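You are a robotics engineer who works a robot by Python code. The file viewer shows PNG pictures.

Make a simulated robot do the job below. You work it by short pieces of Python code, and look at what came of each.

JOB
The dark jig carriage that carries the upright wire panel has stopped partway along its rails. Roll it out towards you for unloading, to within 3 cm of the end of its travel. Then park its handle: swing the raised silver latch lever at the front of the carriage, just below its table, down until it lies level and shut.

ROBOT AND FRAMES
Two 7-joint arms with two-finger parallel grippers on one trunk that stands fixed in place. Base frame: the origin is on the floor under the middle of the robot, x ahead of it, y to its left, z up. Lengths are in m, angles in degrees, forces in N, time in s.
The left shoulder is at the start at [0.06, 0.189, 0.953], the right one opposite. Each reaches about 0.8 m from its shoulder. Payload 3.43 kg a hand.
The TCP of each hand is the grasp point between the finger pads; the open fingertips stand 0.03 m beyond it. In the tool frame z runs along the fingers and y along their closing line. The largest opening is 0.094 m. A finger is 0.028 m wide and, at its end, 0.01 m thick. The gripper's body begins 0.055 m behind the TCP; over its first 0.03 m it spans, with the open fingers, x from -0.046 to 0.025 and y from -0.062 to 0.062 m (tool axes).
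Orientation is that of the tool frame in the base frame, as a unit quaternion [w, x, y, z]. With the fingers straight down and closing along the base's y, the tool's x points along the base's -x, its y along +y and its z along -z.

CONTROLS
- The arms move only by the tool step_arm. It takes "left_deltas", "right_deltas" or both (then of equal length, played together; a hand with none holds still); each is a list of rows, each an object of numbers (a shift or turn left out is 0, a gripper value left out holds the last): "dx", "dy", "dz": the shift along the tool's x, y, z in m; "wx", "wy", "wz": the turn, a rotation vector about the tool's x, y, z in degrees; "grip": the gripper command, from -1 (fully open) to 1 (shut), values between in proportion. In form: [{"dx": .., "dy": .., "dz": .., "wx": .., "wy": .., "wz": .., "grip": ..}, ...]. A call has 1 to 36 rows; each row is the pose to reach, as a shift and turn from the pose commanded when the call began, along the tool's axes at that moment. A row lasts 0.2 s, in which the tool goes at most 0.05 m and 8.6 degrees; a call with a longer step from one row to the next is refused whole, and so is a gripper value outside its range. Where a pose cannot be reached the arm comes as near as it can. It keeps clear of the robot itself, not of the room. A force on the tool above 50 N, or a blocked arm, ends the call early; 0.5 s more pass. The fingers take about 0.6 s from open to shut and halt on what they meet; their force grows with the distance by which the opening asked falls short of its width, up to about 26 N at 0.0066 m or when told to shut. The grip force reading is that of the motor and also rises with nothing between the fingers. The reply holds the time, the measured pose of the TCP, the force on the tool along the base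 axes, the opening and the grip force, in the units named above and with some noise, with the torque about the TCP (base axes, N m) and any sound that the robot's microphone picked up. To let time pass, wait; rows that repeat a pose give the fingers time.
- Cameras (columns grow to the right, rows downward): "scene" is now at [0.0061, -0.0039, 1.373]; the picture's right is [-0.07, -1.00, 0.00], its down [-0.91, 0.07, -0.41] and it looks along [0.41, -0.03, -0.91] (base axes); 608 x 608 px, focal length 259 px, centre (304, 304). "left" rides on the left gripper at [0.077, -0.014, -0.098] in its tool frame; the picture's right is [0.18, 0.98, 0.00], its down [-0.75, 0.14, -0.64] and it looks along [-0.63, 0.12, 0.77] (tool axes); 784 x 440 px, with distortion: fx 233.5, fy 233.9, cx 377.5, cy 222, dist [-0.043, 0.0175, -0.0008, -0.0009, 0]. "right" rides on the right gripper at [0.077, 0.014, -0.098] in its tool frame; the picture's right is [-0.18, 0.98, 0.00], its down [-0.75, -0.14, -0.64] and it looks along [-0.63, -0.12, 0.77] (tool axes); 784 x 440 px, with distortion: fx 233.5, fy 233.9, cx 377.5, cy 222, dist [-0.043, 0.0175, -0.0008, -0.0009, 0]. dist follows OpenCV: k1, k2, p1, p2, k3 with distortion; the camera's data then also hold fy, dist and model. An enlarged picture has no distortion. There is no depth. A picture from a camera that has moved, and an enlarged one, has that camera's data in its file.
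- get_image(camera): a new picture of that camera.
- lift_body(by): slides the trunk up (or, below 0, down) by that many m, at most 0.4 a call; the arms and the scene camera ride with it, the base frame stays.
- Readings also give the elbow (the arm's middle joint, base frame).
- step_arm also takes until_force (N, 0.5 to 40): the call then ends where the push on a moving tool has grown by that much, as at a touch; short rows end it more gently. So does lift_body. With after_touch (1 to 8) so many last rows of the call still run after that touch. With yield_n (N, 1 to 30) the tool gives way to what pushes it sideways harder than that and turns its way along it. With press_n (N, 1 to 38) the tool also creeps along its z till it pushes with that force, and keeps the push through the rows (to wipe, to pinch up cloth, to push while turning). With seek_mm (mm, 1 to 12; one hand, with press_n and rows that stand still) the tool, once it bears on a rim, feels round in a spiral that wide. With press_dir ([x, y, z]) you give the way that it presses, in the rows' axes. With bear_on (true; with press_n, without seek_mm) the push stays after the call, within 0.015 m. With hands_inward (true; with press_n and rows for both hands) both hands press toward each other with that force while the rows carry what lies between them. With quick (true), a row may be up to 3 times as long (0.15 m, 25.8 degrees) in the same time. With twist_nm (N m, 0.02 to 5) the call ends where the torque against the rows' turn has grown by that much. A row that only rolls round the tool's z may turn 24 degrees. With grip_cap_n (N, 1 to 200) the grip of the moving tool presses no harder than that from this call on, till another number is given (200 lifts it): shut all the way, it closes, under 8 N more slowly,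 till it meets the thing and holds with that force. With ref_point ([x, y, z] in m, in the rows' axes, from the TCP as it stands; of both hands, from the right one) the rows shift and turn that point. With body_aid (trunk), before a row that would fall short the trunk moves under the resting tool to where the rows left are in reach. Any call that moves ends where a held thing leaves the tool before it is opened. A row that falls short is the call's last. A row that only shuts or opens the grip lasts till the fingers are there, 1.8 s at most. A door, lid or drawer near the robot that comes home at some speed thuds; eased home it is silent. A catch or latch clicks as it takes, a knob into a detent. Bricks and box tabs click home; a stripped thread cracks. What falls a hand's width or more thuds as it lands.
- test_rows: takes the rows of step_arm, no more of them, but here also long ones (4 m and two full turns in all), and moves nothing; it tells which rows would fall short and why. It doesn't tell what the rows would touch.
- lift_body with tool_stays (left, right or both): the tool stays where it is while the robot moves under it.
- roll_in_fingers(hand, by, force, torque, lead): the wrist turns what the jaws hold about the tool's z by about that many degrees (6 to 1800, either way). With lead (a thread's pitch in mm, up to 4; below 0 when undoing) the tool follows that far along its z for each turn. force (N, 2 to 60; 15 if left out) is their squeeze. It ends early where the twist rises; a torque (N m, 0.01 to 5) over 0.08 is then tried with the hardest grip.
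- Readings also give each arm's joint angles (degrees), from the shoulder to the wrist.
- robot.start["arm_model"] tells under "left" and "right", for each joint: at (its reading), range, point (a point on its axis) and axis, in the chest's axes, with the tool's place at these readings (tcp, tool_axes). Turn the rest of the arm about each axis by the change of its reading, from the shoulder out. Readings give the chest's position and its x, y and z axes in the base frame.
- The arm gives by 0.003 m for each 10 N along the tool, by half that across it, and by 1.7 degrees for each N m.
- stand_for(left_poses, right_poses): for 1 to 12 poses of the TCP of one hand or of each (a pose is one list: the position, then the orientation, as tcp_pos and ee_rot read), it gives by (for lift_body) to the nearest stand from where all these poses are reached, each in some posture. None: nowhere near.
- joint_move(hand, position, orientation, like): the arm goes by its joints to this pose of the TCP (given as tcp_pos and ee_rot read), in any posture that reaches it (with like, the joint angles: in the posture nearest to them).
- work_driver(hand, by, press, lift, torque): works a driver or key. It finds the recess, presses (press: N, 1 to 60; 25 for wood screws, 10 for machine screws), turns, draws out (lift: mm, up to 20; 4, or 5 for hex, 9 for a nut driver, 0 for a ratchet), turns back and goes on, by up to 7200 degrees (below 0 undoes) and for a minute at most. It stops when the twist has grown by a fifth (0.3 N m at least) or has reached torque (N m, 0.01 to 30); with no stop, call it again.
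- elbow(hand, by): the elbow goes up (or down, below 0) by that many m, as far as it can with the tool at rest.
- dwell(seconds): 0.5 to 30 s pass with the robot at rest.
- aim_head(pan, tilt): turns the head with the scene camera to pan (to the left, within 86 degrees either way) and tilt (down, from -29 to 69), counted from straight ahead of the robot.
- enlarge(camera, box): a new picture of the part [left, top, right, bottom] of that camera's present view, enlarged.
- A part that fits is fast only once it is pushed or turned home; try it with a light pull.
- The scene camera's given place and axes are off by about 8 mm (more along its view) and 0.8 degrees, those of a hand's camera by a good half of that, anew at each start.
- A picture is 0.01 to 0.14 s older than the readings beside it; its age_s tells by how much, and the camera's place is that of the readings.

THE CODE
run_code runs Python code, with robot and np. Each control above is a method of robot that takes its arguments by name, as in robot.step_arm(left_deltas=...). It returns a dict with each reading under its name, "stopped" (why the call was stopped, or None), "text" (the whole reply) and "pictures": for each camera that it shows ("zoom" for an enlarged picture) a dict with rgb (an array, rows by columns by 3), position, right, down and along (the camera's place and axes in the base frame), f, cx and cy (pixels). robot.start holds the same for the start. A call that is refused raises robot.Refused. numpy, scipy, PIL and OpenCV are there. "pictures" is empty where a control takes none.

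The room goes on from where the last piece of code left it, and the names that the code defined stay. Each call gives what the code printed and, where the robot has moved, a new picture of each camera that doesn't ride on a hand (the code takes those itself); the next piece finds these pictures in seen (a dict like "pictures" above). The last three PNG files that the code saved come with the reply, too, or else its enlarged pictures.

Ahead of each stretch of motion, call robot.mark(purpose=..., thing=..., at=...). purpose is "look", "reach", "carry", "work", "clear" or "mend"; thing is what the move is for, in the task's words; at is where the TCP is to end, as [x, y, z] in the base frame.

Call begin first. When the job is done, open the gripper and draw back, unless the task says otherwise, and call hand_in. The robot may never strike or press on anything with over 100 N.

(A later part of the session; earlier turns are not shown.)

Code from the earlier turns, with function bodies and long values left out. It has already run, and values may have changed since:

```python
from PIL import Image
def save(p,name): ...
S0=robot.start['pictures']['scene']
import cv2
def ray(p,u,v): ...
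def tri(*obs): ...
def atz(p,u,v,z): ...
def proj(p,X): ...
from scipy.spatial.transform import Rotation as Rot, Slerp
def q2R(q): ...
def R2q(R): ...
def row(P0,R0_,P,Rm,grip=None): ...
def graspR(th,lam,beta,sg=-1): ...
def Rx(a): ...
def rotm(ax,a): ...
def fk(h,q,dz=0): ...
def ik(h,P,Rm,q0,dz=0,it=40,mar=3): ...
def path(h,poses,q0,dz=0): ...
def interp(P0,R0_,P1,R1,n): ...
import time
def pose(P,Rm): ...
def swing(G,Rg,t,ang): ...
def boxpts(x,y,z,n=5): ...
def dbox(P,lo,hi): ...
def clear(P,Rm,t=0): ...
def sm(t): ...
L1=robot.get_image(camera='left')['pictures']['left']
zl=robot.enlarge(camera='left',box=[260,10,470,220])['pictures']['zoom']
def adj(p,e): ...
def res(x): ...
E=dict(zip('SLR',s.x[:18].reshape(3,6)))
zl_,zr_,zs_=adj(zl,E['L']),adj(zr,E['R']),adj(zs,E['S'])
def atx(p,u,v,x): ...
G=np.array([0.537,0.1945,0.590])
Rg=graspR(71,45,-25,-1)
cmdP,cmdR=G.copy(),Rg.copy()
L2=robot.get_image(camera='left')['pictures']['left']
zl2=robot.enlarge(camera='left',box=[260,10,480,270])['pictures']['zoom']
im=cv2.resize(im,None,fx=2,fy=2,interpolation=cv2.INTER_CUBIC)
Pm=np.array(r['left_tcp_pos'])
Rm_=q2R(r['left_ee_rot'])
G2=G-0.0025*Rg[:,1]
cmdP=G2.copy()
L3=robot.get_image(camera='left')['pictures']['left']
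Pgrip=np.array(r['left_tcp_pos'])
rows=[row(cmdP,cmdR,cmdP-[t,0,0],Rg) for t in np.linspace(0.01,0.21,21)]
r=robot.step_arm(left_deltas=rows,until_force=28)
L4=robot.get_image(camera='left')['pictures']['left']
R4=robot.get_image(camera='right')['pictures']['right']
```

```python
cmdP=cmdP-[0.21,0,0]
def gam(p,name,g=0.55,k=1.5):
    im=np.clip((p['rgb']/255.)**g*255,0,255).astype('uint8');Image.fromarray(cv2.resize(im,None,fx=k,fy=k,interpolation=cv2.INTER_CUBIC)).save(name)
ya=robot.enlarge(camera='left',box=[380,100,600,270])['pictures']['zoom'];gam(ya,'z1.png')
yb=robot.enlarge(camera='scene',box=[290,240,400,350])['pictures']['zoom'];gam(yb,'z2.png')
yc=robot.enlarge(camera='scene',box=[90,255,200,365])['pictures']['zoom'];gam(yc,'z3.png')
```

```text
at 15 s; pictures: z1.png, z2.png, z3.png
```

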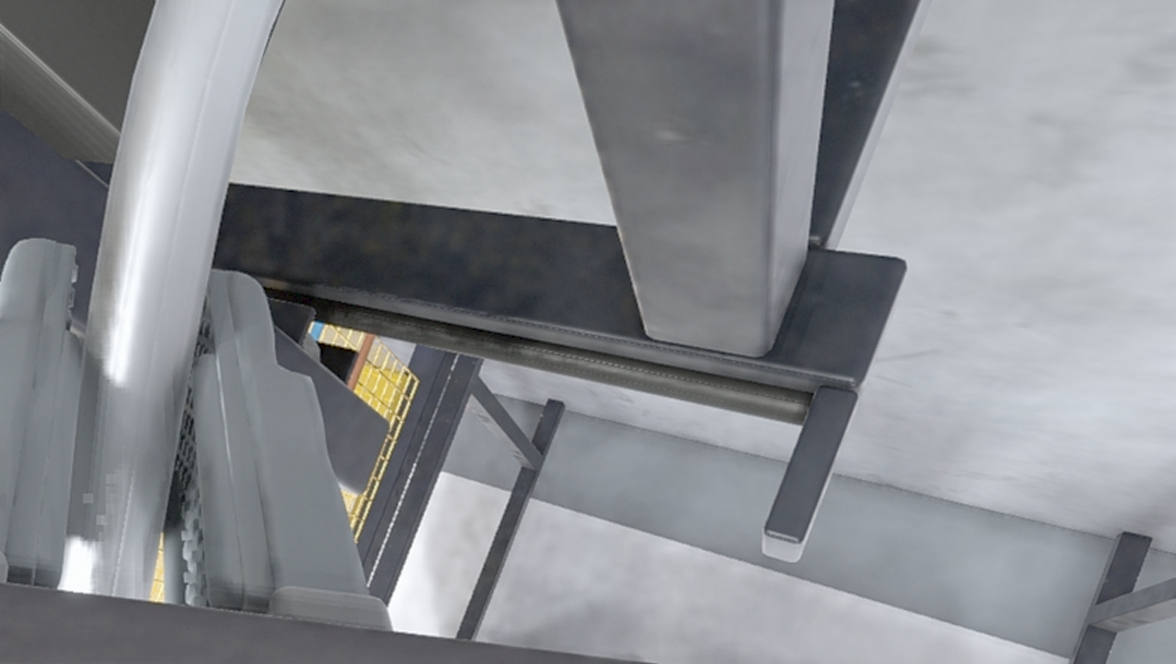

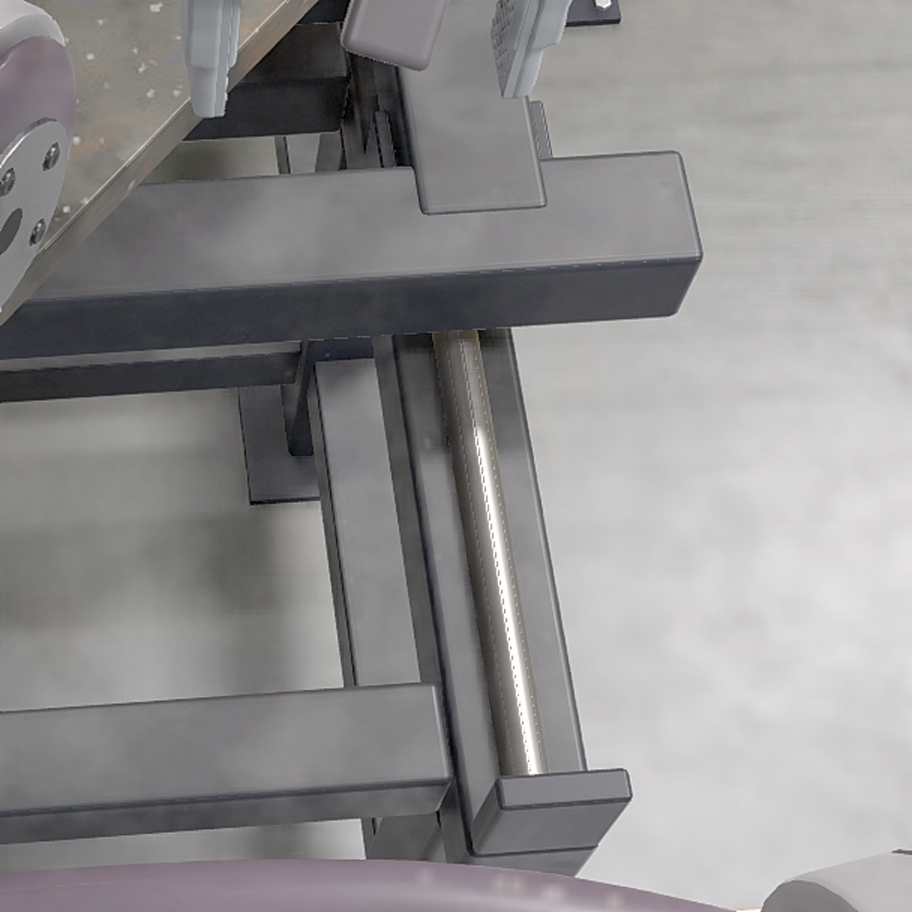

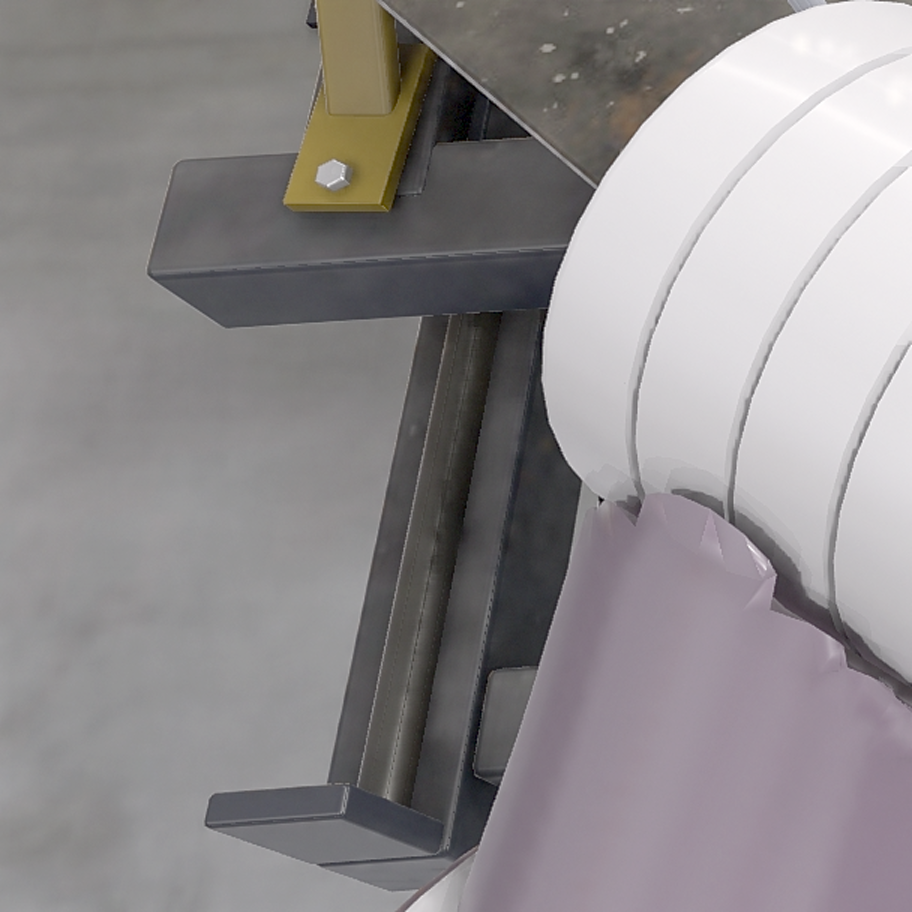

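```python
S2=seen['scene'];S2_=adj(S2,E['S'])
print('beam front',atz(adj(yb,E['S']),702/1.5,258/1.5,0.545),atz(adj(yc,E['S']),150/1.5,272/1.5,0.545))
for z in (0.5,0.52,0.54):print('plate',z,atz(adj(yb,E['S']),560/1.5,773/1.5,z),atz(adj(yc,E['S']),280/1.5,790/1.5,z))
for z in (0.80,0.84):
    print(z,[atz(S2_,u,v,z)[:2].round(3).tolist() for u,v in [(304,345),(250,351),(220,362),(183,440),(177,500),(430,482),(380,353)]])
q=np.array(r['left_joint angles']);print(fk('left',q)[2].round(3));print(fk('right',np.array(r['right_joint angles']))[2].round(3))
for dz in (0.1,0.15,0.2):
    qq,_=ik('left',cmdP,Rg,q,dz)
    for t in (0.21,0.25,0.28,0.30,0.32,0.35):
        qq,e=ik('left',cmdP-[t-0.21,0,0],Rg,qq,dz);p=fk('left',qq,dz)[2]
        print(dz,t,qq.round(0),round(e,3),'j4',p[3].round(2),'j5',p[4].round(2),'j6',p[5].round(2))
for t in (0.25,0.28,0.30,0.32,0.35,0.38,0.42):
    ps=[pose(G2-[t,0,0],Rg)]+[pose(*swing(G2,Rg,t,a)) for a in (12,24,36,48,60,75)]
    print(t,robot.stand_for(left_poses=ps).get('by'))
```

```text
beam front [ 0.4856 -0.303   0.545 ] [0.4859 0.6612 0.545 ]
plate 0.5 [ 0.2668 -0.2132  0.5   ] [0.2646 0.5887 0.5   ]
plate 0.52 [ 0.2609 -0.2084  0.52  ] [0.2587 0.5751 0.52  ]
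plate 0.54 [ 0.2549 -0.2036  0.54  ] [0.2528 0.5614 0.54  ]
0.8 [[0.159, -0.017], [0.154, 0.104], [0.134, 0.168], [-0.013, 0.232], [-0.109, 0.231], [-0.115, -0.23], [0.128, -0.184]]
0.84 [[0.148, -0.016], [0.144, 0.096], [0.125, 0.156], [-0.011, 0.215], [-0.1, 0.214], [-0.106, -0.214], [0.12, -0.171]]
[[0.059 0.189 0.853]
 [0.059 0.189 0.953]
 [0.166 0.116 1.045]
 [0.283 0.037 0.964]
 [0.271 0.045 0.872]
 [0.193 0.097 0.713]
 [0.239 0.13  0.671]]
[[ 0.059 -0.189  0.853]
 [ 0.059 -0.189  0.953]
 [ 0.107 -0.181  1.104]
 [ 0.25  -0.156  1.177]
 [ 0.33  -0.142  1.132]
 [ 0.444 -0.123  0.989]
 [ 0.444 -0.123  0.919]]
0.1 0.21 [-34.  76.  50.  82.  55. -66.  46.] 0.0 j4 [0.28 0.04 0.97] j5 [0.27 0.05 0.88] j6 [0.2  0.1  0.72]
0.1 0.25 [-43.  77.  53.  83.  60. -65.  53.] 0.0 j4 [0.24 0.02 0.96] j5 [0.23 0.03 0.87] j6 [0.16 0.1  0.72]
0.1 0.28 [-54.  78.  55.  84.  65. -61.  60.] 0.0 j4 [ 0.21 -0.01  0.95] j5 [0.19 0.01 0.86] j6 [0.13 0.1  0.72]
0.1 0.3 [-62.  79.  56.  84.  70. -57.  64.] 0.0 j4 [ 0.17 -0.03  0.95] j5 [ 0.16 -0.    0.86] j6 [0.11 0.1  0.72]
0.1 0.32 [-73.  79.  56.  85.  76. -51.  68.] 0.0 j4 [ 0.13 -0.04  0.95] j5 [ 0.12 -0.02  0.86] j6 [0.09 0.1  0.72]
0.1 0.35 [-91.  80.  55.  86.  87. -39.  72.] 0.0 j4 [ 0.05 -0.05  0.94] j5 [ 0.05 -0.02  0.85] j6 [0.06 0.1  0.72]
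0.15 0.21 [-34.  87.  47.  71.  56. -64.  43.] 0.0 j4 [0.27 0.05 0.98] j5 [0.26 0.05 0.88] j6 [0.2  0.1  0.72]
0.15 0.25 [-43.  88.  50.  72.  61. -63.  50.] 0.0 j4 [0.23 0.03 0.97] j5 [0.22 0.03 0.87] j6 [0.16 0.1  0.72]
0.15 0.28 [-54.  89.  51.  73.  67. -60.  56.] 0.0 j4 [0.2  0.   0.96] j5 [0.19 0.02 0.87] j6 [0.13 0.1  0.72]
0.15 0.3 [-62.  90.  52.  73.  72. -55.  60.] 0.0 j4 [ 0.17 -0.01  0.96] j5 [0.16 0.   0.87] j6 [0.11 0.1  0.72]
0.15 0.32 [-73.  91.  52.  74.  79. -50.  64.] 0.0 j4 [ 0.13 -0.03  0.95] j5 [ 0.12 -0.01  0.86] j6 [0.09 0.1  0.72]
0.15 0.35 [-91.  92.  51.  75.  91. -39.  67.] 0.0 j4 [ 0.05 -0.04  0.95] j5 [ 0.05 -0.01  0.86] j6 [0.06 0.1  0.72]
0.2 0.21 [-34. 100.  42.  59.  58. -62.  39.] 0.0 j4 [0.25 0.06 0.98] j5 [0.25 0.06 0.89] j6 [0.2  0.1  0.72]
0.2 0.25 [-43. 100.  44.  61.  63. -61.  46.] 0.0 j4 [0.22 0.04 0.97] j5 [0.22 0.04 0.88] j6 [0.16 0.1  0.72]
0.2 0.28 [-54. 101.  46.  62.  70. -58.  51.] 0.0 j4 [0.19 0.02 0.97] j5 [0.18 0.03 0.88] j6 [0.13 0.1  0.72]
0.2 0.3 [-62. 102.  46.  62.  75. -54.  55.] 0.0 j4 [0.16 0.   0.97] j5 [0.15 0.02 0.87] j6 [0.11 0.1  0.72]
0.2 0.32 [-73. 103.  46.  63.  83. -49.  58.] 0.0 j4 [ 0.12 -0.01  0.96] j5 [0.12 0.01 0.87] j6 [0.09 0.1  0.72]
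0.2 0.35 [-91. 104.  44.  64.  97. -39.  59.] 0.0 j4 [ 0.05 -0.02  0.96] j5 [ 0.06 -0.    0.87] j6 [0.06 0.1  0.72]
0.25 0.1
0.28 None
0.3 0.1
0.32 0.1
0.35 0.1
0.38 0.1
0.42 None
at 15 s; pictures: scene
```

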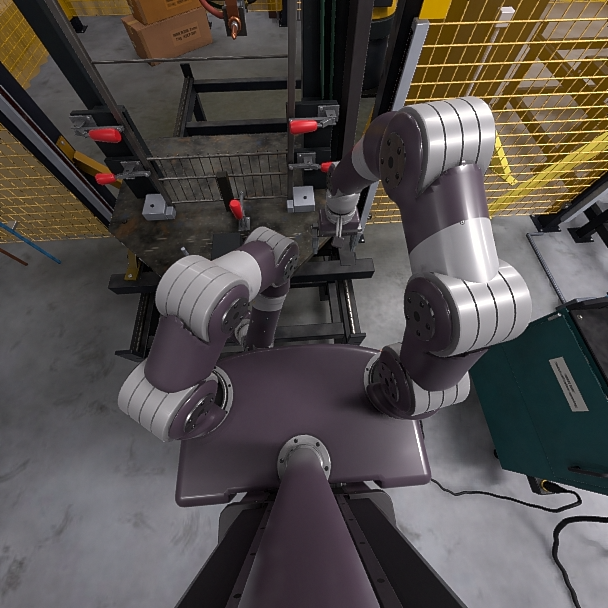

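```python
import re
Gl=G2.copy()
def test(ps,dz=0):
    rows=[row(cmdP,cmdR,P-[0,0,dz],Rm) for P,Rm in ps]
    tx=robot.test_rows(left_deltas=rows)['text']
    m=re.search(r'fall short: row ([\d, ]+) \(row \d+: ([^;]*);',tx)
    return ([int(x) for x in m.group(1).split(',')],m.group(2)) if m else ([],'ok')
t0=time.time()
for dz in (0.05,0.1,0.15,0.2,0.3):
    ts=np.arange(0.21,0.35,0.01);bad,why=test([(Gl-[t,0,0],Rg) for t in ts],dz)
    print(dz,[round(ts[b-1],2) for b in bad[:1]],why)
def swivel(t,l0,b0,l1,b1,n=4): return [(Gl-[t,0,0],graspR(71,l0+(l1-l0)*s,b0+(b1-b0)*s)) for s in np.linspace(0,1,n+1)[1:]]
for lam,beta in [(80,-55),(90,-45),(90,-60),(105,-45),(105,-60),(120,-35)]:
    R2=graspR(71,lam,beta)
    print('==',lam,beta,R2[:,2].round(2),{k:float(v) for k,v in clear(Gl,R2).items()})
    for dz in (0,0.06,0.12):
        ts=np.arange(0.23,0.44,0.02);ps=[(cmdP,cmdR)]+swivel(0.21,45,-25,lam,beta)+[(Gl-[t,0,0],R2) for t in ts]
        bad,why=test(ps,dz);print(dz,[('sw%d'%b if b<=5 else round(float(ts[b-6]),2)) for b in bad],why)
print(time.time()-t0)
```

```text
0.05 [np.float64(0.28)] the arm would meet the robot's body
0.1 [np.float64(0.27)] the arm would meet the robot's body
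0.15 [np.float64(0.27)] the arm would meet the robot's body
0.2 [np.float64(0.25)] the arm would meet the robot's body
0.3 [np.float64(0.21)] the arm would meet the robot's body
== 80 -55 [ 0.56 -0.17 -0.81] {'table': 0.026, 'fix': 0.08, 'blk': 0.058, 'beam': 0.171}
0 [0.23, 0.25, 0.27, 0.29, 0.31, 0.33, 0.35, 0.37, 0.39, 0.41, 0.43] the arm would meet the robot's body
0.06 [0.41, 0.43] joint 1 at its end (1 is at the shoulder)
0.12 [0.41, 0.43] joint 1 at its end (1 is at the shoulder)
== 90 -45 [ 0.71 -0.23 -0.67] {'table': 0.05, 'fix': 0.103, 'blk': 0.05, 'beam': 0.144}
0 [0.39, 0.41, 0.43] joint 1 at its end (1 is at the shoulder)
0.06 [0.39, 0.41, 0.43] joint 1 at its end (1 is at the shoulder)
0.12 [0.39, 0.41, 0.43] joint 1 at its end (1 is at the shoulder)
== 90 -60 [ 0.5  -0.28 -0.82] {'table': 0.031, 'fix': 0.085, 'blk': 0.049, 'beam': 0.174}
0 [0.27, 0.29, 0.31, 0.33, 0.35, 0.37, 0.39, 0.41, 0.43] the arm would meet the robot's body
0.06 [0.43] joint 1 at its end (1 is at the shoulder)
0.12 [] ok
== 105 -45 [ 0.68 -0.4  -0.61] {'table': 0.043, 'fix': 0.101, 'blk': 0.041, 'beam': 0.138}
0 [0.43] joint 1 at its end (1 is at the shoulder)
0.06 [0.43] joint 1 at its end (1 is at the shoulder)
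0.12 [0.43] joint 1 at its end (1 is at the shoulder)
== 105 -60 [ 0.48 -0.4  -0.78] {'table': 0.027, 'fix': 0.085, 'blk': 0.039, 'beam': 0.167}
0 [] ok
0.06 [] ok
0.12 [] ok
== 120 -35 [ 0.71 -0.57 -0.41] {'table': 0.041, 'fix': 0.098, 'blk': 0.032, 'beam': 0.12}
0 [] ok
0.06 [] ok
0.12 [] ok
7.321313142776489
at 15 s; pictures: scene
```

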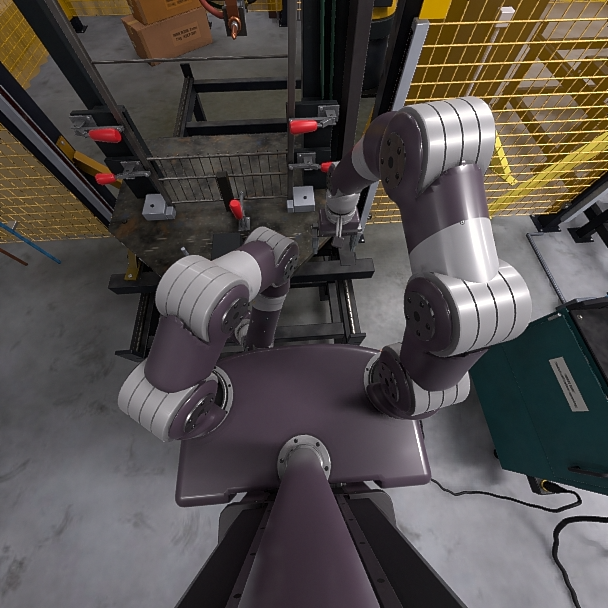

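```python
for lam,beta in [(85,-45),(90,-45),(95,-45),(95,-52),(100,-55)]:
    R2=graspR(71,lam,beta)
    print('==',lam,beta,R2[:,2].round(2))
    for t in (0.25,0.30,0.35,0.39,0.42):
        ts=np.linspace(0.21,t,8)[1:];sw=[swing(Gl,R2,t,a) for a in np.linspace(10,80,8)]
        ps=swivel(0.21,45,-25,lam,beta)+[(Gl-[x,0,0],R2) for x in ts]+sw
        bad,why=test(ps,0);print(t,bad,why,{k:float(v) for k,v in clear(*swing(Gl,R2,t,71),t).items()},float(clear(*sw[-1],t)['beam']))
```

```text
== 85 -45 [ 0.7  -0.17 -0.69]
0.25 [6, 7, 8, 9, 10, 11, 12] the arm would meet the robot's body {'table': 0.088, 'fix': 0.127, 'blk': 0.044, 'beam': 0.009} 0.0
0.3 [5, 6, 7, 8, 9, 10, 11, 12, 13] the arm would meet the robot's body {'table': 0.088, 'fix': 0.127, 'blk': 0.044, 'beam': 0.014} 0.011
0.35 [5, 6, 7, 8, 9, 10, 11, 12, 13, 14] the arm would meet the robot's body {'table': 0.088, 'fix': 0.127, 'blk': 0.044, 'beam': 0.061} 0.06
0.39 [5, 6, 7, 8, 9, 10, 11, 12, 13, 14] the arm would meet the robot's body {'table': 0.088, 'fix': 0.127, 'blk': 0.044, 'beam': 0.101} 0.1
0.42 [5, 6, 7, 8, 9, 10, 11, 12, 13, 14, 15] the arm would meet the robot's body {'table': 0.088, 'fix': 0.127, 'blk': 0.044, 'beam': 0.131} 0.13
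== 90 -45 [ 0.71 -0.23 -0.67]
0.25 [] ok {'table': 0.085, 'fix': 0.127, 'blk': 0.04, 'beam': 0.012} 0.0
0.3 [] ok {'table': 0.085, 'fix': 0.127, 'blk': 0.04, 'beam': 0.013} 0.005
0.35 [] ok {'table': 0.085, 'fix': 0.127, 'blk': 0.04, 'beam': 0.056} 0.055
0.39 [11] joint 1 at its end (1 is at the shoulder) {'table': 0.085, 'fix': 0.127, 'blk': 0.04, 'beam': 0.096} 0.095
0.42 [10, 11, 12] joint 1 at its end (1 is at the shoulder) {'table': 0.085, 'fix': 0.127, 'blk': 0.04, 'beam': 0.126} 0.125
== 95 -45 [ 0.7  -0.29 -0.65]
0.25 [] ok {'table': 0.084, 'fix': 0.128, 'blk': 0.035, 'beam': 0.01} 0.0
0.3 [] ok {'table': 0.084, 'fix': 0.128, 'blk': 0.035, 'beam': 0.015} 0.003
0.35 [] ok {'table': 0.084, 'fix': 0.128, 'blk': 0.035, 'beam': 0.052} 0.05
0.39 [11] joint 1 at its end (1 is at the shoulder) {'table': 0.084, 'fix': 0.128, 'blk': 0.035, 'beam': 0.091} 0.09
0.42 [10, 11, 12] joint 1 at its end (1 is at the shoulder) {'table': 0.084, 'fix': 0.128, 'blk': 0.035, 'beam': 0.121} 0.12
== 95 -52 [ 0.61 -0.31 -0.73]
0.25 [] ok {'table': 0.084, 'fix': 0.129, 'blk': 0.036, 'beam': 0.007} 0.0
0.3 [] ok {'table': 0.084, 'fix': 0.129, 'blk': 0.036, 'beam': 0.014} 0.003
0.35 [] ok {'table': 0.084, 'fix': 0.129, 'blk': 0.036, 'beam': 0.053} 0.052
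0.39 [] ok {'table': 0.084, 'fix': 0.129, 'blk': 0.036, 'beam': 0.093} 0.091
0.42 [11] joint 1 at its end (1 is at the shoulder) {'table': 0.084, 'fix': 0.129, 'blk': 0.036, 'beam': 0.122} 0.121
== 100 -55 [ 0.56 -0.36 -0.74]
0.25 [] ok {'table': 0.084, 'fix': 0.132, 'blk': 0.032, 'beam': 0.005} 0.0
0.3 [] ok {'table': 0.084, 'fix': 0.132, 'blk': 0.032, 'beam': 0.017} 0.006
0.35 [] ok {'table': 0.084, 'fix': 0.132, 'blk': 0.032, 'beam': 0.05} 0.048
0.39 [] ok {'table': 0.084, 'fix': 0.132, 'blk': 0.032, 'beam': 0.089} 0.087
0.42 [] ok {'table': 0.084, 'fix': 0.132, 'blk': 0.032, 'beam': 0.119} 0.117
at 15 s; pictures: scene
```

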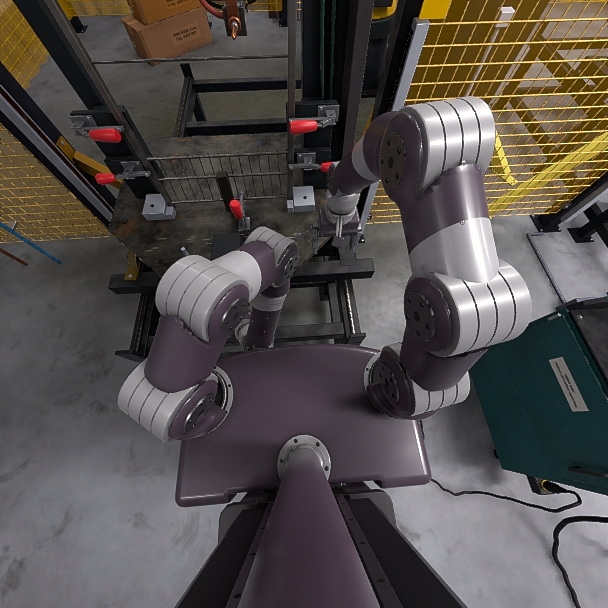

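```python
yd=robot.enlarge(camera='scene',box=[260,90,390,220])['pictures']['zoom'];gam(yd,'z1.png',0.8,1.2)
def shifted(p,t):
    q=dict(p);q['position']=p['position']+[t,0,0];return q
T=Pgrip[0]-r['left_tcp_pos'][0];print(T)
S0_=adj(S0,E['S']);S2s=shifted(S2_,T)
for n,a,b in [('upper R handle',(298,78),(302,126)),('lower L handle',(121,129),(105,178)),('upper L handle',(123,84),(105,134)),('block R bolt',(300,154),(304,197))]:
    print(n,tri((S0_,*a),(S2s,*b)))
gam(L2,'z2.png',0.5,1.5);gam(L4,'z3.png',0.5,1.5)
```

```text
0.21159999999999995
upper R handle (array([ 0.8905, -0.0513,  0.9555]), [0.0014, 0.0014])
lower L handle (array([0.8734, 0.5036, 0.8492]), [0.0003, 0.0003])
upper L handle (array([0.8906, 0.4335, 0.9572]), [0.0002, 0.0002])
block R bolt (array([ 0.9008, -0.0562,  0.7176]), [0.0001, 0.0001])
at 15 s; pictures: z1.png, z2.png, z3.png
```

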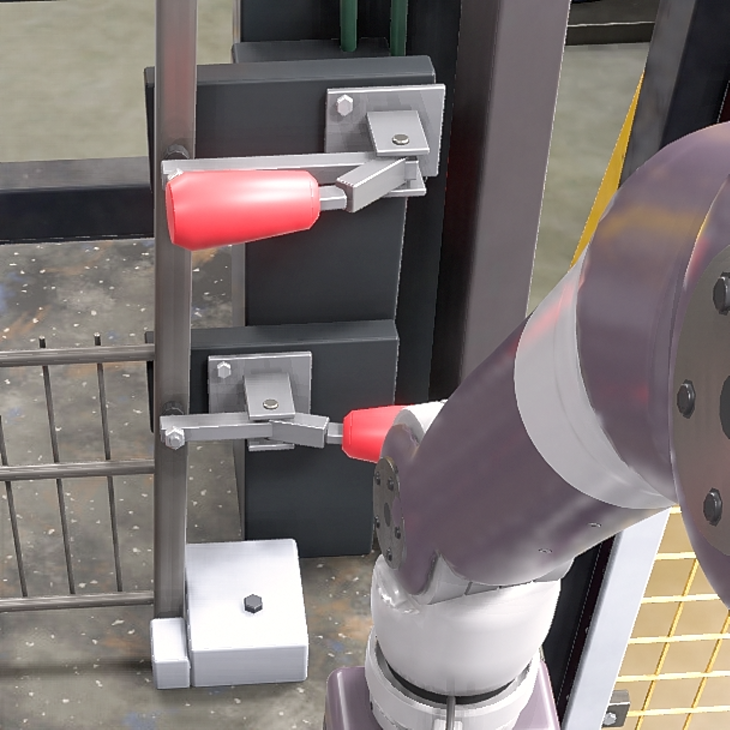

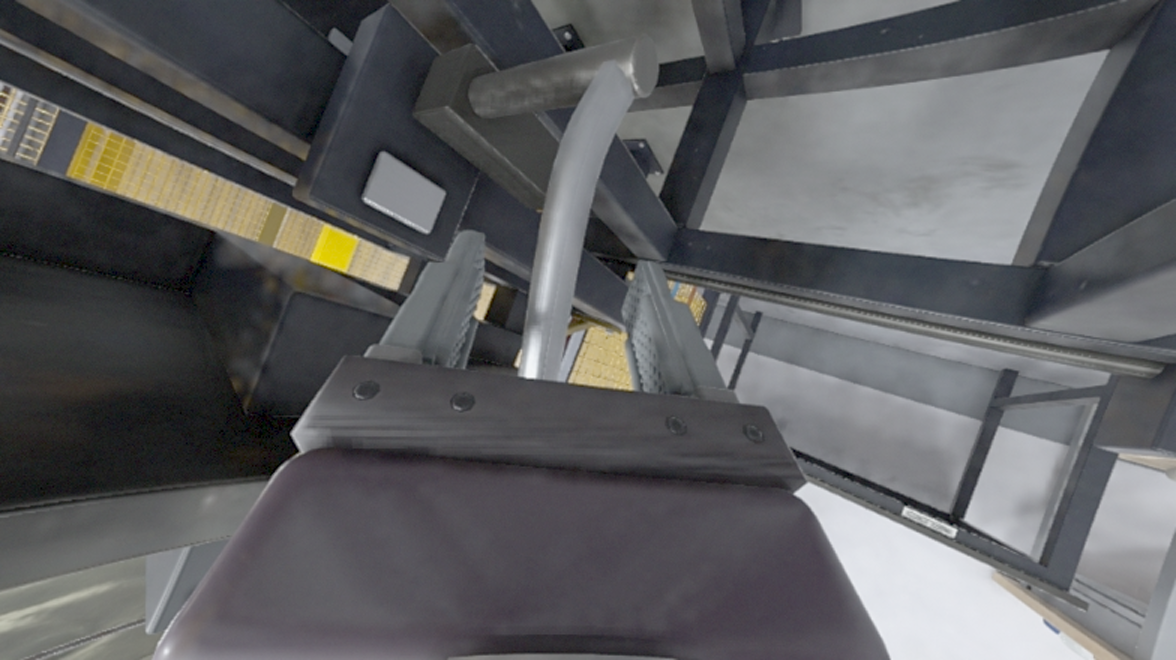

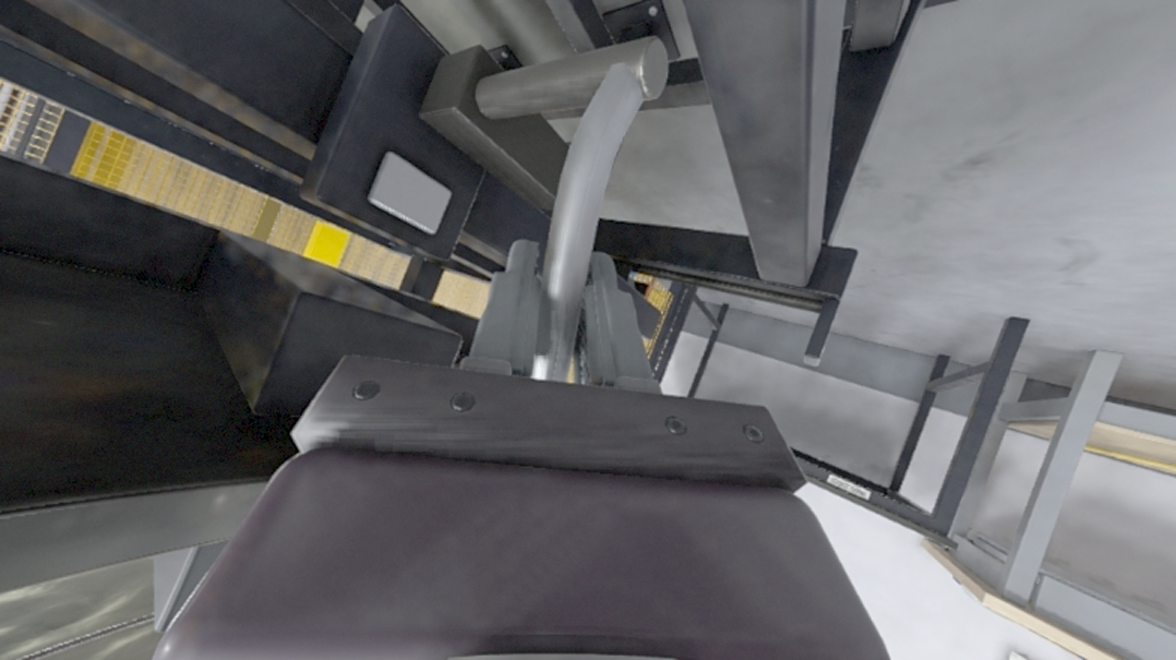

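```python
R2=graspR(71,95,-50)
Pn=np.array([0.3282,0.1940,0.5905])
ss=[0.04,0.13,0.25,0.38,0.51,0.64,0.77,0.88,0.96,1.0]
ps=[(cmdP+(Pn-cmdP)*s,graspR(71,45+50*s,-25-25*s**1.3)) for s in ss]
g=1-2*0.046/0.094
rows=[row(cmdP,cmdR,cmdP,cmdR,g)]+[row(cmdP,cmdR,P,Rm,g) for P,Rm in ps]
print([round(float(np.degrees(Rot.from_matrix(a[1].T@b[1]).magnitude())),1) for a,b in zip(ps,ps[1:])])
print([float(clear(P,Rm,T)['table']) for P,Rm in ps])
tx=robot.test_rows(left_deltas=rows)['text'];print(tx)
if 'fall short' not in tx:
    robot.mark(purpose='reach',thing='silver latch lever, from its front, for the rest of the pull',at=[float(x) for x in Pn])
    r=robot.step_arm(left_deltas=rows);print(r['text']);cmdP,cmdR=Pn.copy(),R2.copy()
    L5=robot.get_image(camera='left')['pictures']['left'];gam(L5,'l.png',0.6,1.3)
    zl5=robot.enlarge(camera='left',box=[260,40,480,280])['pictures']['zoom'];gam(zl5,'z1.png',0.6,2)
```

```text
[4.7, 6.4, 7.2, 7.3, 7.4, 7.5, 6.5, 4.7, 2.4]
[0.021, 0.025, 0.03, 0.035, 0.038, 0.041, 0.044, 0.046, 0.044, 0.043]
every row is in reach
clock: 19.5
left_tcp_pos: [0.3263, 0.194, 0.5905]
left_ee_rot: [0.346, -0.014, 0.923, -0.169]
left_wrist_force: [0.0, 0.2, -0.7]
left_torque: [0.0, 0.03, -0.02]
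left_width: 0.0461
left_finger_force: 0.1
left_joint angles: [26.4, 50.6, 54.3, 107.9, -36.3, -69.4, -0.1]
left_elbow: [0.2991, 0.3062, 0.9824]
right_tcp_pos: [0.4459, -0.1227, 0.7849]
right_ee_rot: [-0.001, 0.0, 1.0, -0.001]
right_wrist_force: [-0.1, -0.1, 0.1]
right_torque: [0.04, 0.01, 0.01]
right_width: 0.0941
right_finger_force: 0.1
right_joint angles: [-9.8, 17.7, 33.3, 90.0, -0.1, 39.0, 9.8]
right_elbow: [0.2502, -0.156, 1.1792]
left joints allow a turn about the tool's z of: [180.0, -170.0]
trunk travel left (down, up): [-0.527, 0.463]
chest position: [0.0021, 0.0002, 0.955]
chest axes: [[1.0, 0.0, -0.0015], [0.0, 1.0, -0.0005], [0.0015, 0.0005, 1.0]]
head pan, tilt: [-4.1, 65.8]
at 19 s; pictures: scene, l.png, z1.png
```

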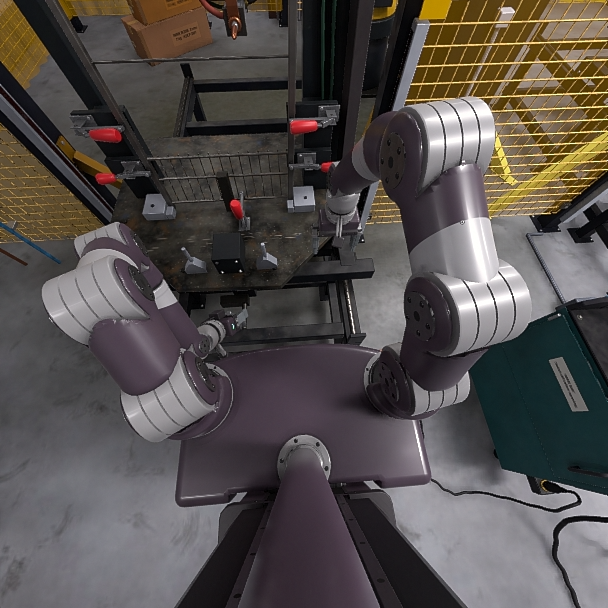

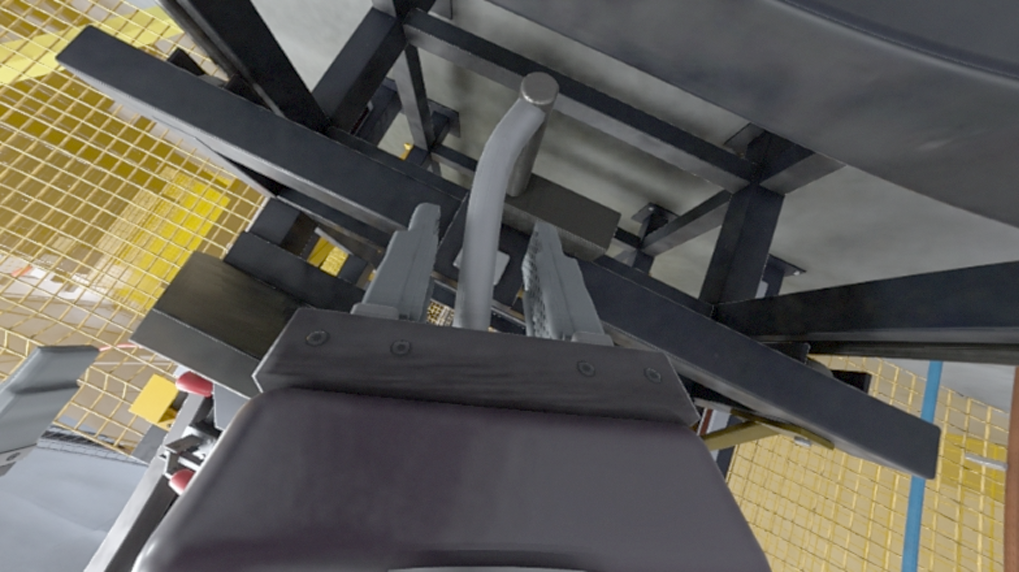

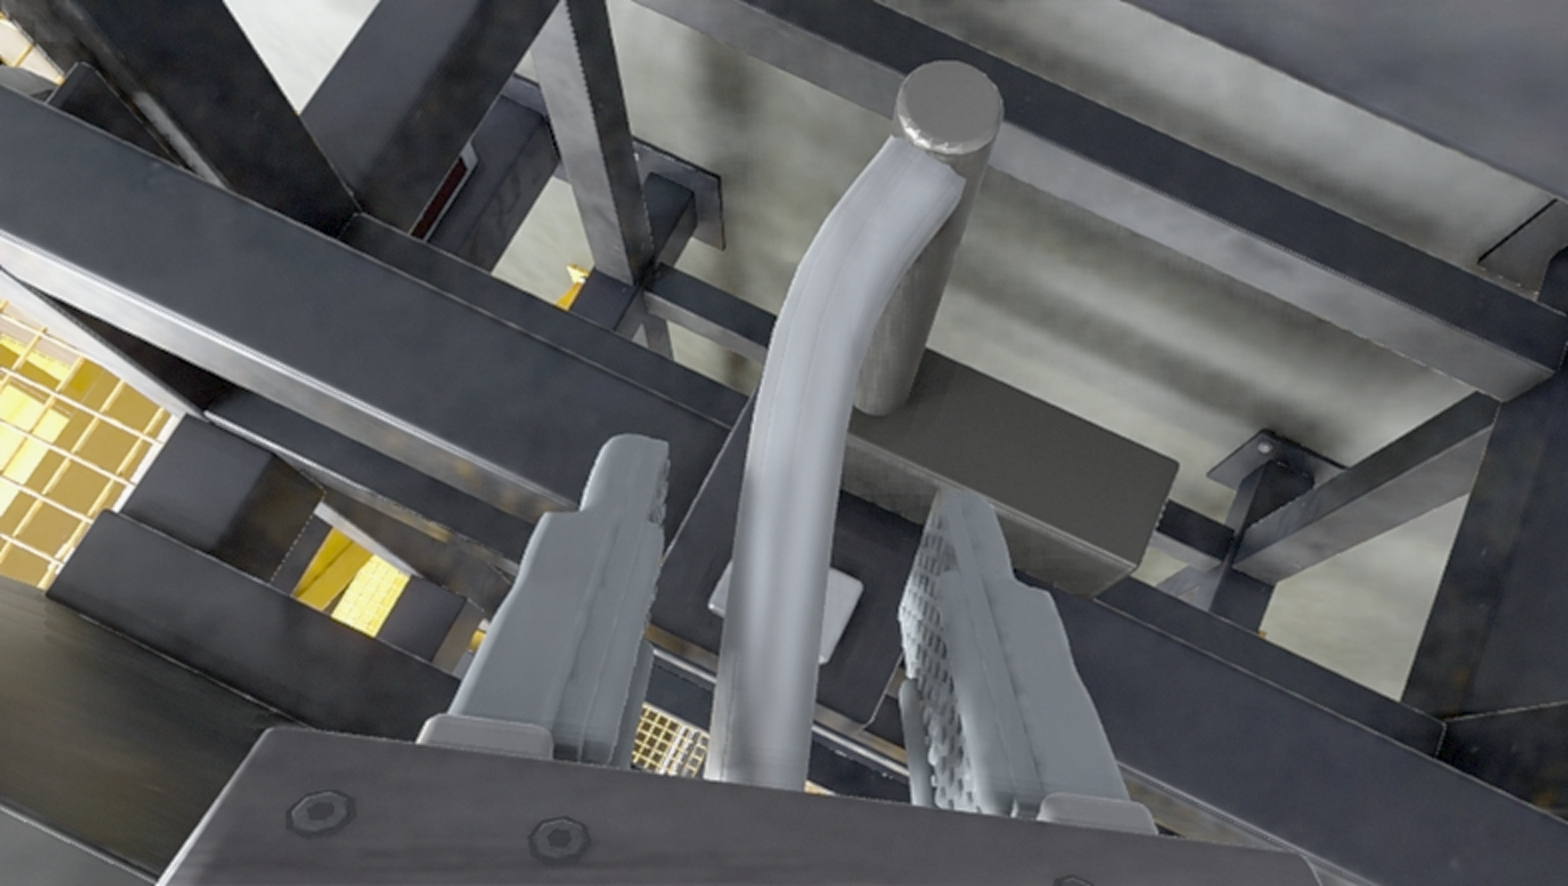

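```python
for u,v in [(500,0),(640,75),(760,130),(900,186),(1019,225),(760,0),(900,50),(1019,80)]:
    print(atz(L5,u/1.3,v/1.3,0.435),atz(L5,u/1.3,v/1.3,0.3))
# crossbeam left end, from earlier left views
print('cb rear top',tri((L2,1028/1.5,325/1.5),(ya,646/1.5,335/1.5)),tri((L1,1000/1.6,288/1.6),(ya,646/1.5,335/1.5)))
print('cb front top',tri((L1,1068/1.6,295/1.6),(ya,768/1.5,355/1.5)))
print('shaft',tri((zl5,949/2,106/2),(shifted(zl2,-T),988/2,120/2),(shifted(zl,-T),475.5,63)))
print('shaft adj',tri((adj(zl5,E['L']),949/2,106/2),(shifted(adj(zl2,E['L']),-T),988/2,120/2),(shifted(zl_,-T),475.5,63)))
Pc=cmdP-0.0015*cmdR[:,1]
print(robot.test_rows(left_deltas=[row(cmdP,cmdR,Pc-[t,0,0],cmdR) for t in np.arange(0.01,0.225,0.01)])['text'])
```

```text
[0.3442 0.1263 0.435 ] [0.4488 0.0723 0.3   ]
[0.3503 0.219  0.435 ] [0.4594 0.2339 0.3   ]
[0.3499 0.2963 0.435 ] [0.4587 0.3688 0.3   ]
[0.3475 0.3781 0.435 ] [0.4546 0.5114 0.3   ]
[0.3461 0.4343 0.435 ] [0.4521 0.6095 0.3   ]
[0.3014 0.2458 0.435 ] [0.374  0.2808 0.3   ]
[0.3005 0.3048 0.435 ] [0.3725 0.3836 0.3   ]
[0.2995 0.3451 0.435 ] [0.3708 0.4539 0.3   ]
cb rear top (array([0.3439, 0.5357, 0.4437]), [0.0001, 0.0001]) (array([0.3429, 0.5324, 0.4461]), [0.0014, 0.0014])
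cb front top (array([0.297 , 0.5502, 0.4386]), [0.0008, 0.0008])
shaft (array([0.3169, 0.1765, 0.5063]), [0.0007, 0.0014, 0.0012])
shaft adj (array([0.3152, 0.1803, 0.5004]), [0.0009, 0.001, 0.0013])
left hand would fall short: row 20, 21, 22 (row 20: joint 1 at its end (1 is at the shoulder); short by 0.01 m and 0.0 degrees; no clear posture reaches the last pose from here; it does with the tool turned by [-11.0, -2.0, -9.0] degrees about the base axes; with body_aid the robot looks for a place from which the rows are in reach)
at 19 s; pictures: scene
```

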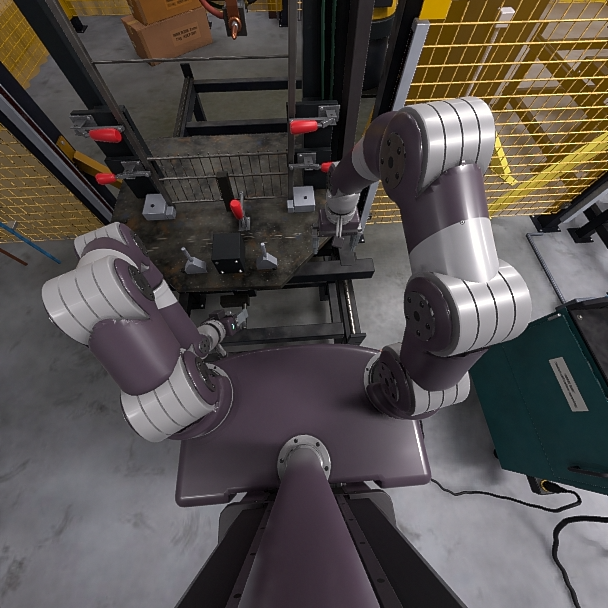

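```python
robot.mark(purpose='reach',thing='silver latch lever',at=[float(x) for x in Pc])
r=robot.step_arm(left_deltas=[row(cmdP,cmdR,Pc,cmdR,0.5),row(cmdP,cmdR,Pc,cmdR,1)]);cmdP=Pc.copy()
print(r['left_width'],r['left_finger_force'],r['left_wrist_force'],r['left_tcp_pos'])
L6=robot.get_image(camera='left')['pictures']['left'];gam(L6,'l0.png',0.6,1)
Pgrip2=np.array(r['left_tcp_pos'])
if 0.012<r['left_width']<0.026 and np.linalg.norm(r['left_wrist_force'])<12:
    robot.mark(purpose='work',thing='jig carriage, rolled out by its lever',at=[float(x) for x in cmdP-[0.11,0,0]])
    r=robot.step_arm(left_deltas=[row(cmdP,cmdR,cmdP-[t,0,0],cmdR) for t in np.linspace(0.01,0.11,11)],until_force=16);print(r['stopped']);print(r['text'])
    L7=robot.get_image(camera='left')['pictures']['left'];gam(L7,'l.png',0.6,1)
```

```text
0.0203 25.7 [-1.3, -2.5, 1.0] [0.3265, 0.1915, 0.5922]
stopped in row 2 (left hand): the force on the tool changed by as much as was asked; the commanded pose now lies on the row's line, as far along as the tool got
clock: 21.4
left_tcp_pos: [0.3236, 0.1923, 0.5911]
left_ee_rot: [0.344, -0.015, 0.924, -0.168]
left_wrist_force: [-2.9, -2.1, 0.0]
left_torque: [-0.02, -0.05, -0.05]
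left_width: 0.0203
left_finger_force: 26.2
left_joint angles: [26.1, 50.3, 54.8, 108.3, -36.0, -69.8, -0.3]
left_elbow: [0.2993, 0.3061, 0.9815]
right_tcp_pos: [0.4455, -0.1218, 0.7847]
right_ee_rot: [-0.001, -0.001, 1.0, -0.001]
right_wrist_force: [-0.2, 0.1, -0.2]
right_torque: [0.0, 0.01, 0.01]
right_width: 0.0941
right_finger_force: 0.0
right_joint angles: [-9.8, 17.7, 33.3, 90.0, -0.1, 39.0, 9.9]
right_elbow: [0.2502, -0.156, 1.1792]
left joints allow a turn about the tool's z of: [180.0, -170.0]
trunk travel left (down, up): [-0.527, 0.463]
chest position: [0.0016, -0.0001, 0.955]
chest axes: [[1.0, 0.0004, -0.0014], [-0.0004, 1.0, -0.0002], [0.0014, 0.0002, 1.0]]
head pan, tilt: [-4.1, 65.8]
stopped in row 2 (left hand): the force on the tool changed by as much as was asked; the commanded pose now lies on the row's line, as far along as the tool got
at 21 s; pictures: scene, l0.png, l.png
```

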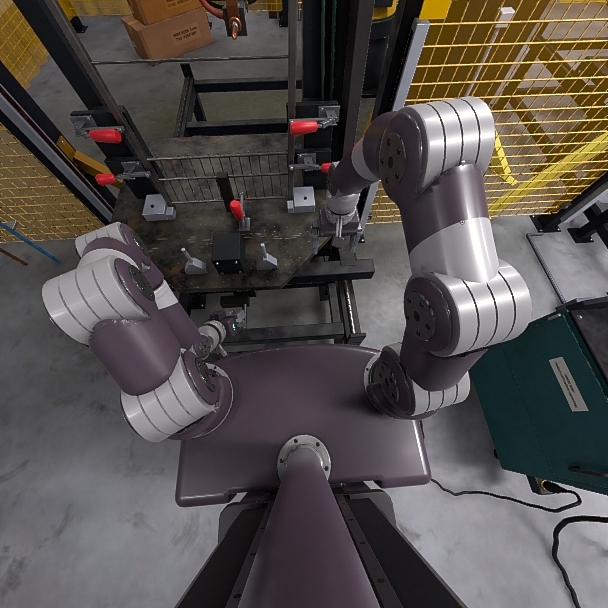

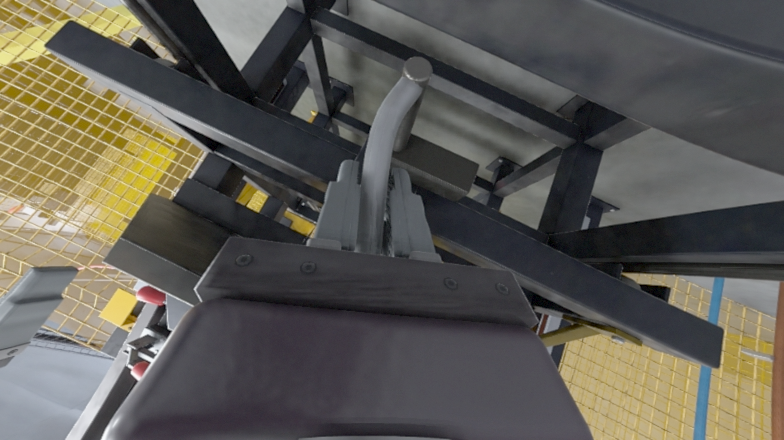

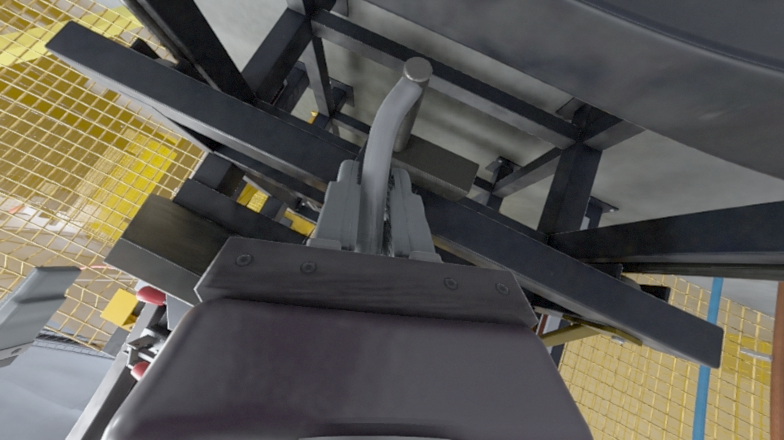

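```python
cmdP=cmdP+[r['left_tcp_pos'][0]-Pgrip2[0],0,0]
robot.mark(purpose='work',thing='jig carriage, rolled out by its lever',at=[float(x) for x in cmdP-[0.107,0,0]])
ts=[0.001,0.003,0.006,0.010,0.015]+list(np.linspace(0.025,0.107,9))
P_before=np.array(r['left_tcp_pos'])
r=robot.step_arm(left_deltas=[row(cmdP,cmdR,cmdP-[t,0,0],cmdR) for t in ts],until_force=28);print(r['stopped']);print(r['text'])
L7=robot.get_image(camera='left')['pictures']['left'];gam(L7,'l.png',0.6,1)
```

```text
None
clock: 26.6
left_tcp_pos: [0.2189, 0.1916, 0.5903]
left_ee_rot: [0.344, -0.013, 0.924, -0.168]
left_wrist_force: [3.3, -1.3, 0.3]
left_torque: [0.07, -0.04, -0.13]
left_width: 0.0203
left_finger_force: 26.4
left_joint angles: [67.8, 53.9, 65.1, 109.6, -54.4, -60.4, -32.8]
left_elbow: [0.1554, 0.4214, 0.941]
right_tcp_pos: [0.4457, -0.1217, 0.785]
right_ee_rot: [-0.001, 0.0, 1.0, -0.001]
right_wrist_force: [0.2, 0.5, -0.2]
right_torque: [-0.02, -0.02, 0.0]
right_width: 0.0941
right_finger_force: 0.0
right_joint angles: [-9.8, 17.8, 33.3, 90.0, 0.0, 39.0, 9.8]
right_elbow: [0.2502, -0.156, 1.1792]
left joints allow a turn about the tool's z of: [150.0, -220.0]
trunk travel left (down, up): [-0.527, 0.463]
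chest position: [0.0017, 0.0005, 0.9551]
chest axes: [[1.0, 0.0003, -0.0012], [-0.0003, 1.0, -0.0008], [0.0012, 0.0008, 1.0]]
head pan, tilt: [-4.1, 65.8]
at 27 s; pictures: scene, l.png
```

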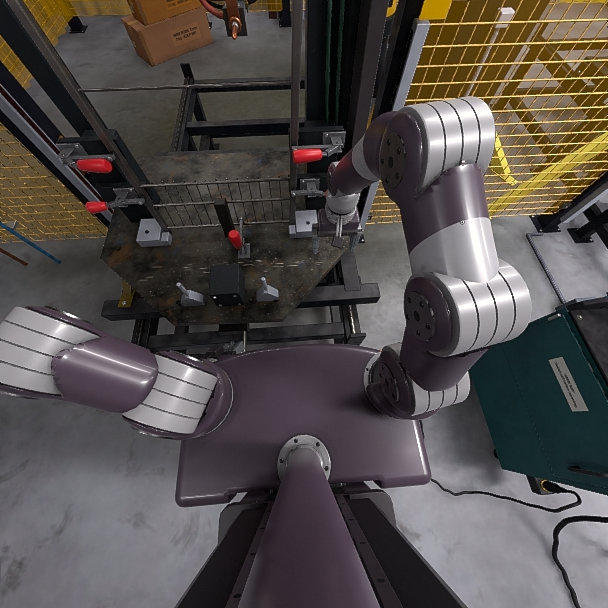

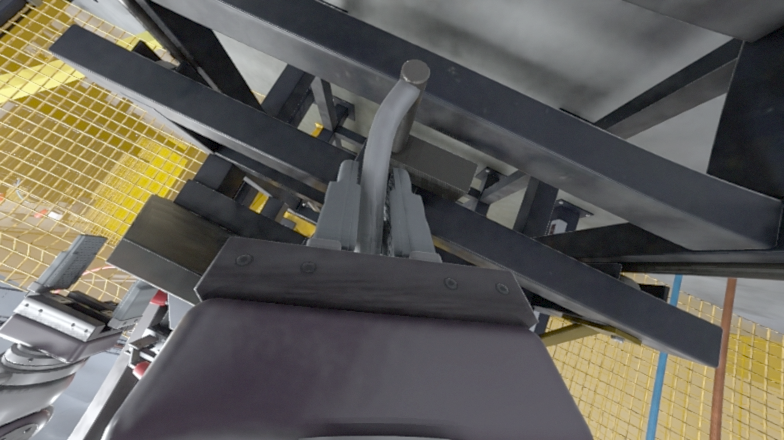

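```python
cmdP=cmdP-[0.107,0,0];S3=seen['scene']
print('rail end',tri((ya,808/1.5,405/1.5),(L1,1092/1.6,320/1.6),(L2,1160/1.5,368/1.5)))
print('rail end adj',tri((adj(ya,E['L']),808/1.5,405/1.5),(adj(L1,E['L']),1092/1.6,320/1.6),(adj(L2,E['L']),1160/1.5,368/1.5)))
print('plate top inner',tri((adj(ya,E['L']),766/1.5,532/1.5),(adj(yc,E['S']),348/1.5,785/1.5)))
ye=robot.enlarge(camera='scene',box=[300,260,400,360])['pictures']['zoom'];gam(ye,'z1.png',0.55,1.3)
yf=robot.enlarge(camera='scene',box=[270,120,390,260])['pictures']['zoom'];gam(yf,'z2.png',0.7,1.3)
R7=robot.get_image(camera='right')['pictures']['right'];gam(R7,'r.png',0.6,1.2)
```

```text
rail end (array([0.2768, 0.5627, 0.4533]), [0.0009, 0.002, 0.0011])
rail end adj (array([0.2681, 0.5601, 0.4522]), [0.0009, 0.002, 0.0012])
plate top inner (array([0.2638, 0.5545, 0.5113]), [0.0024, 0.0024])
at 27 s; pictures: z1.png, z2.png, r.png
```

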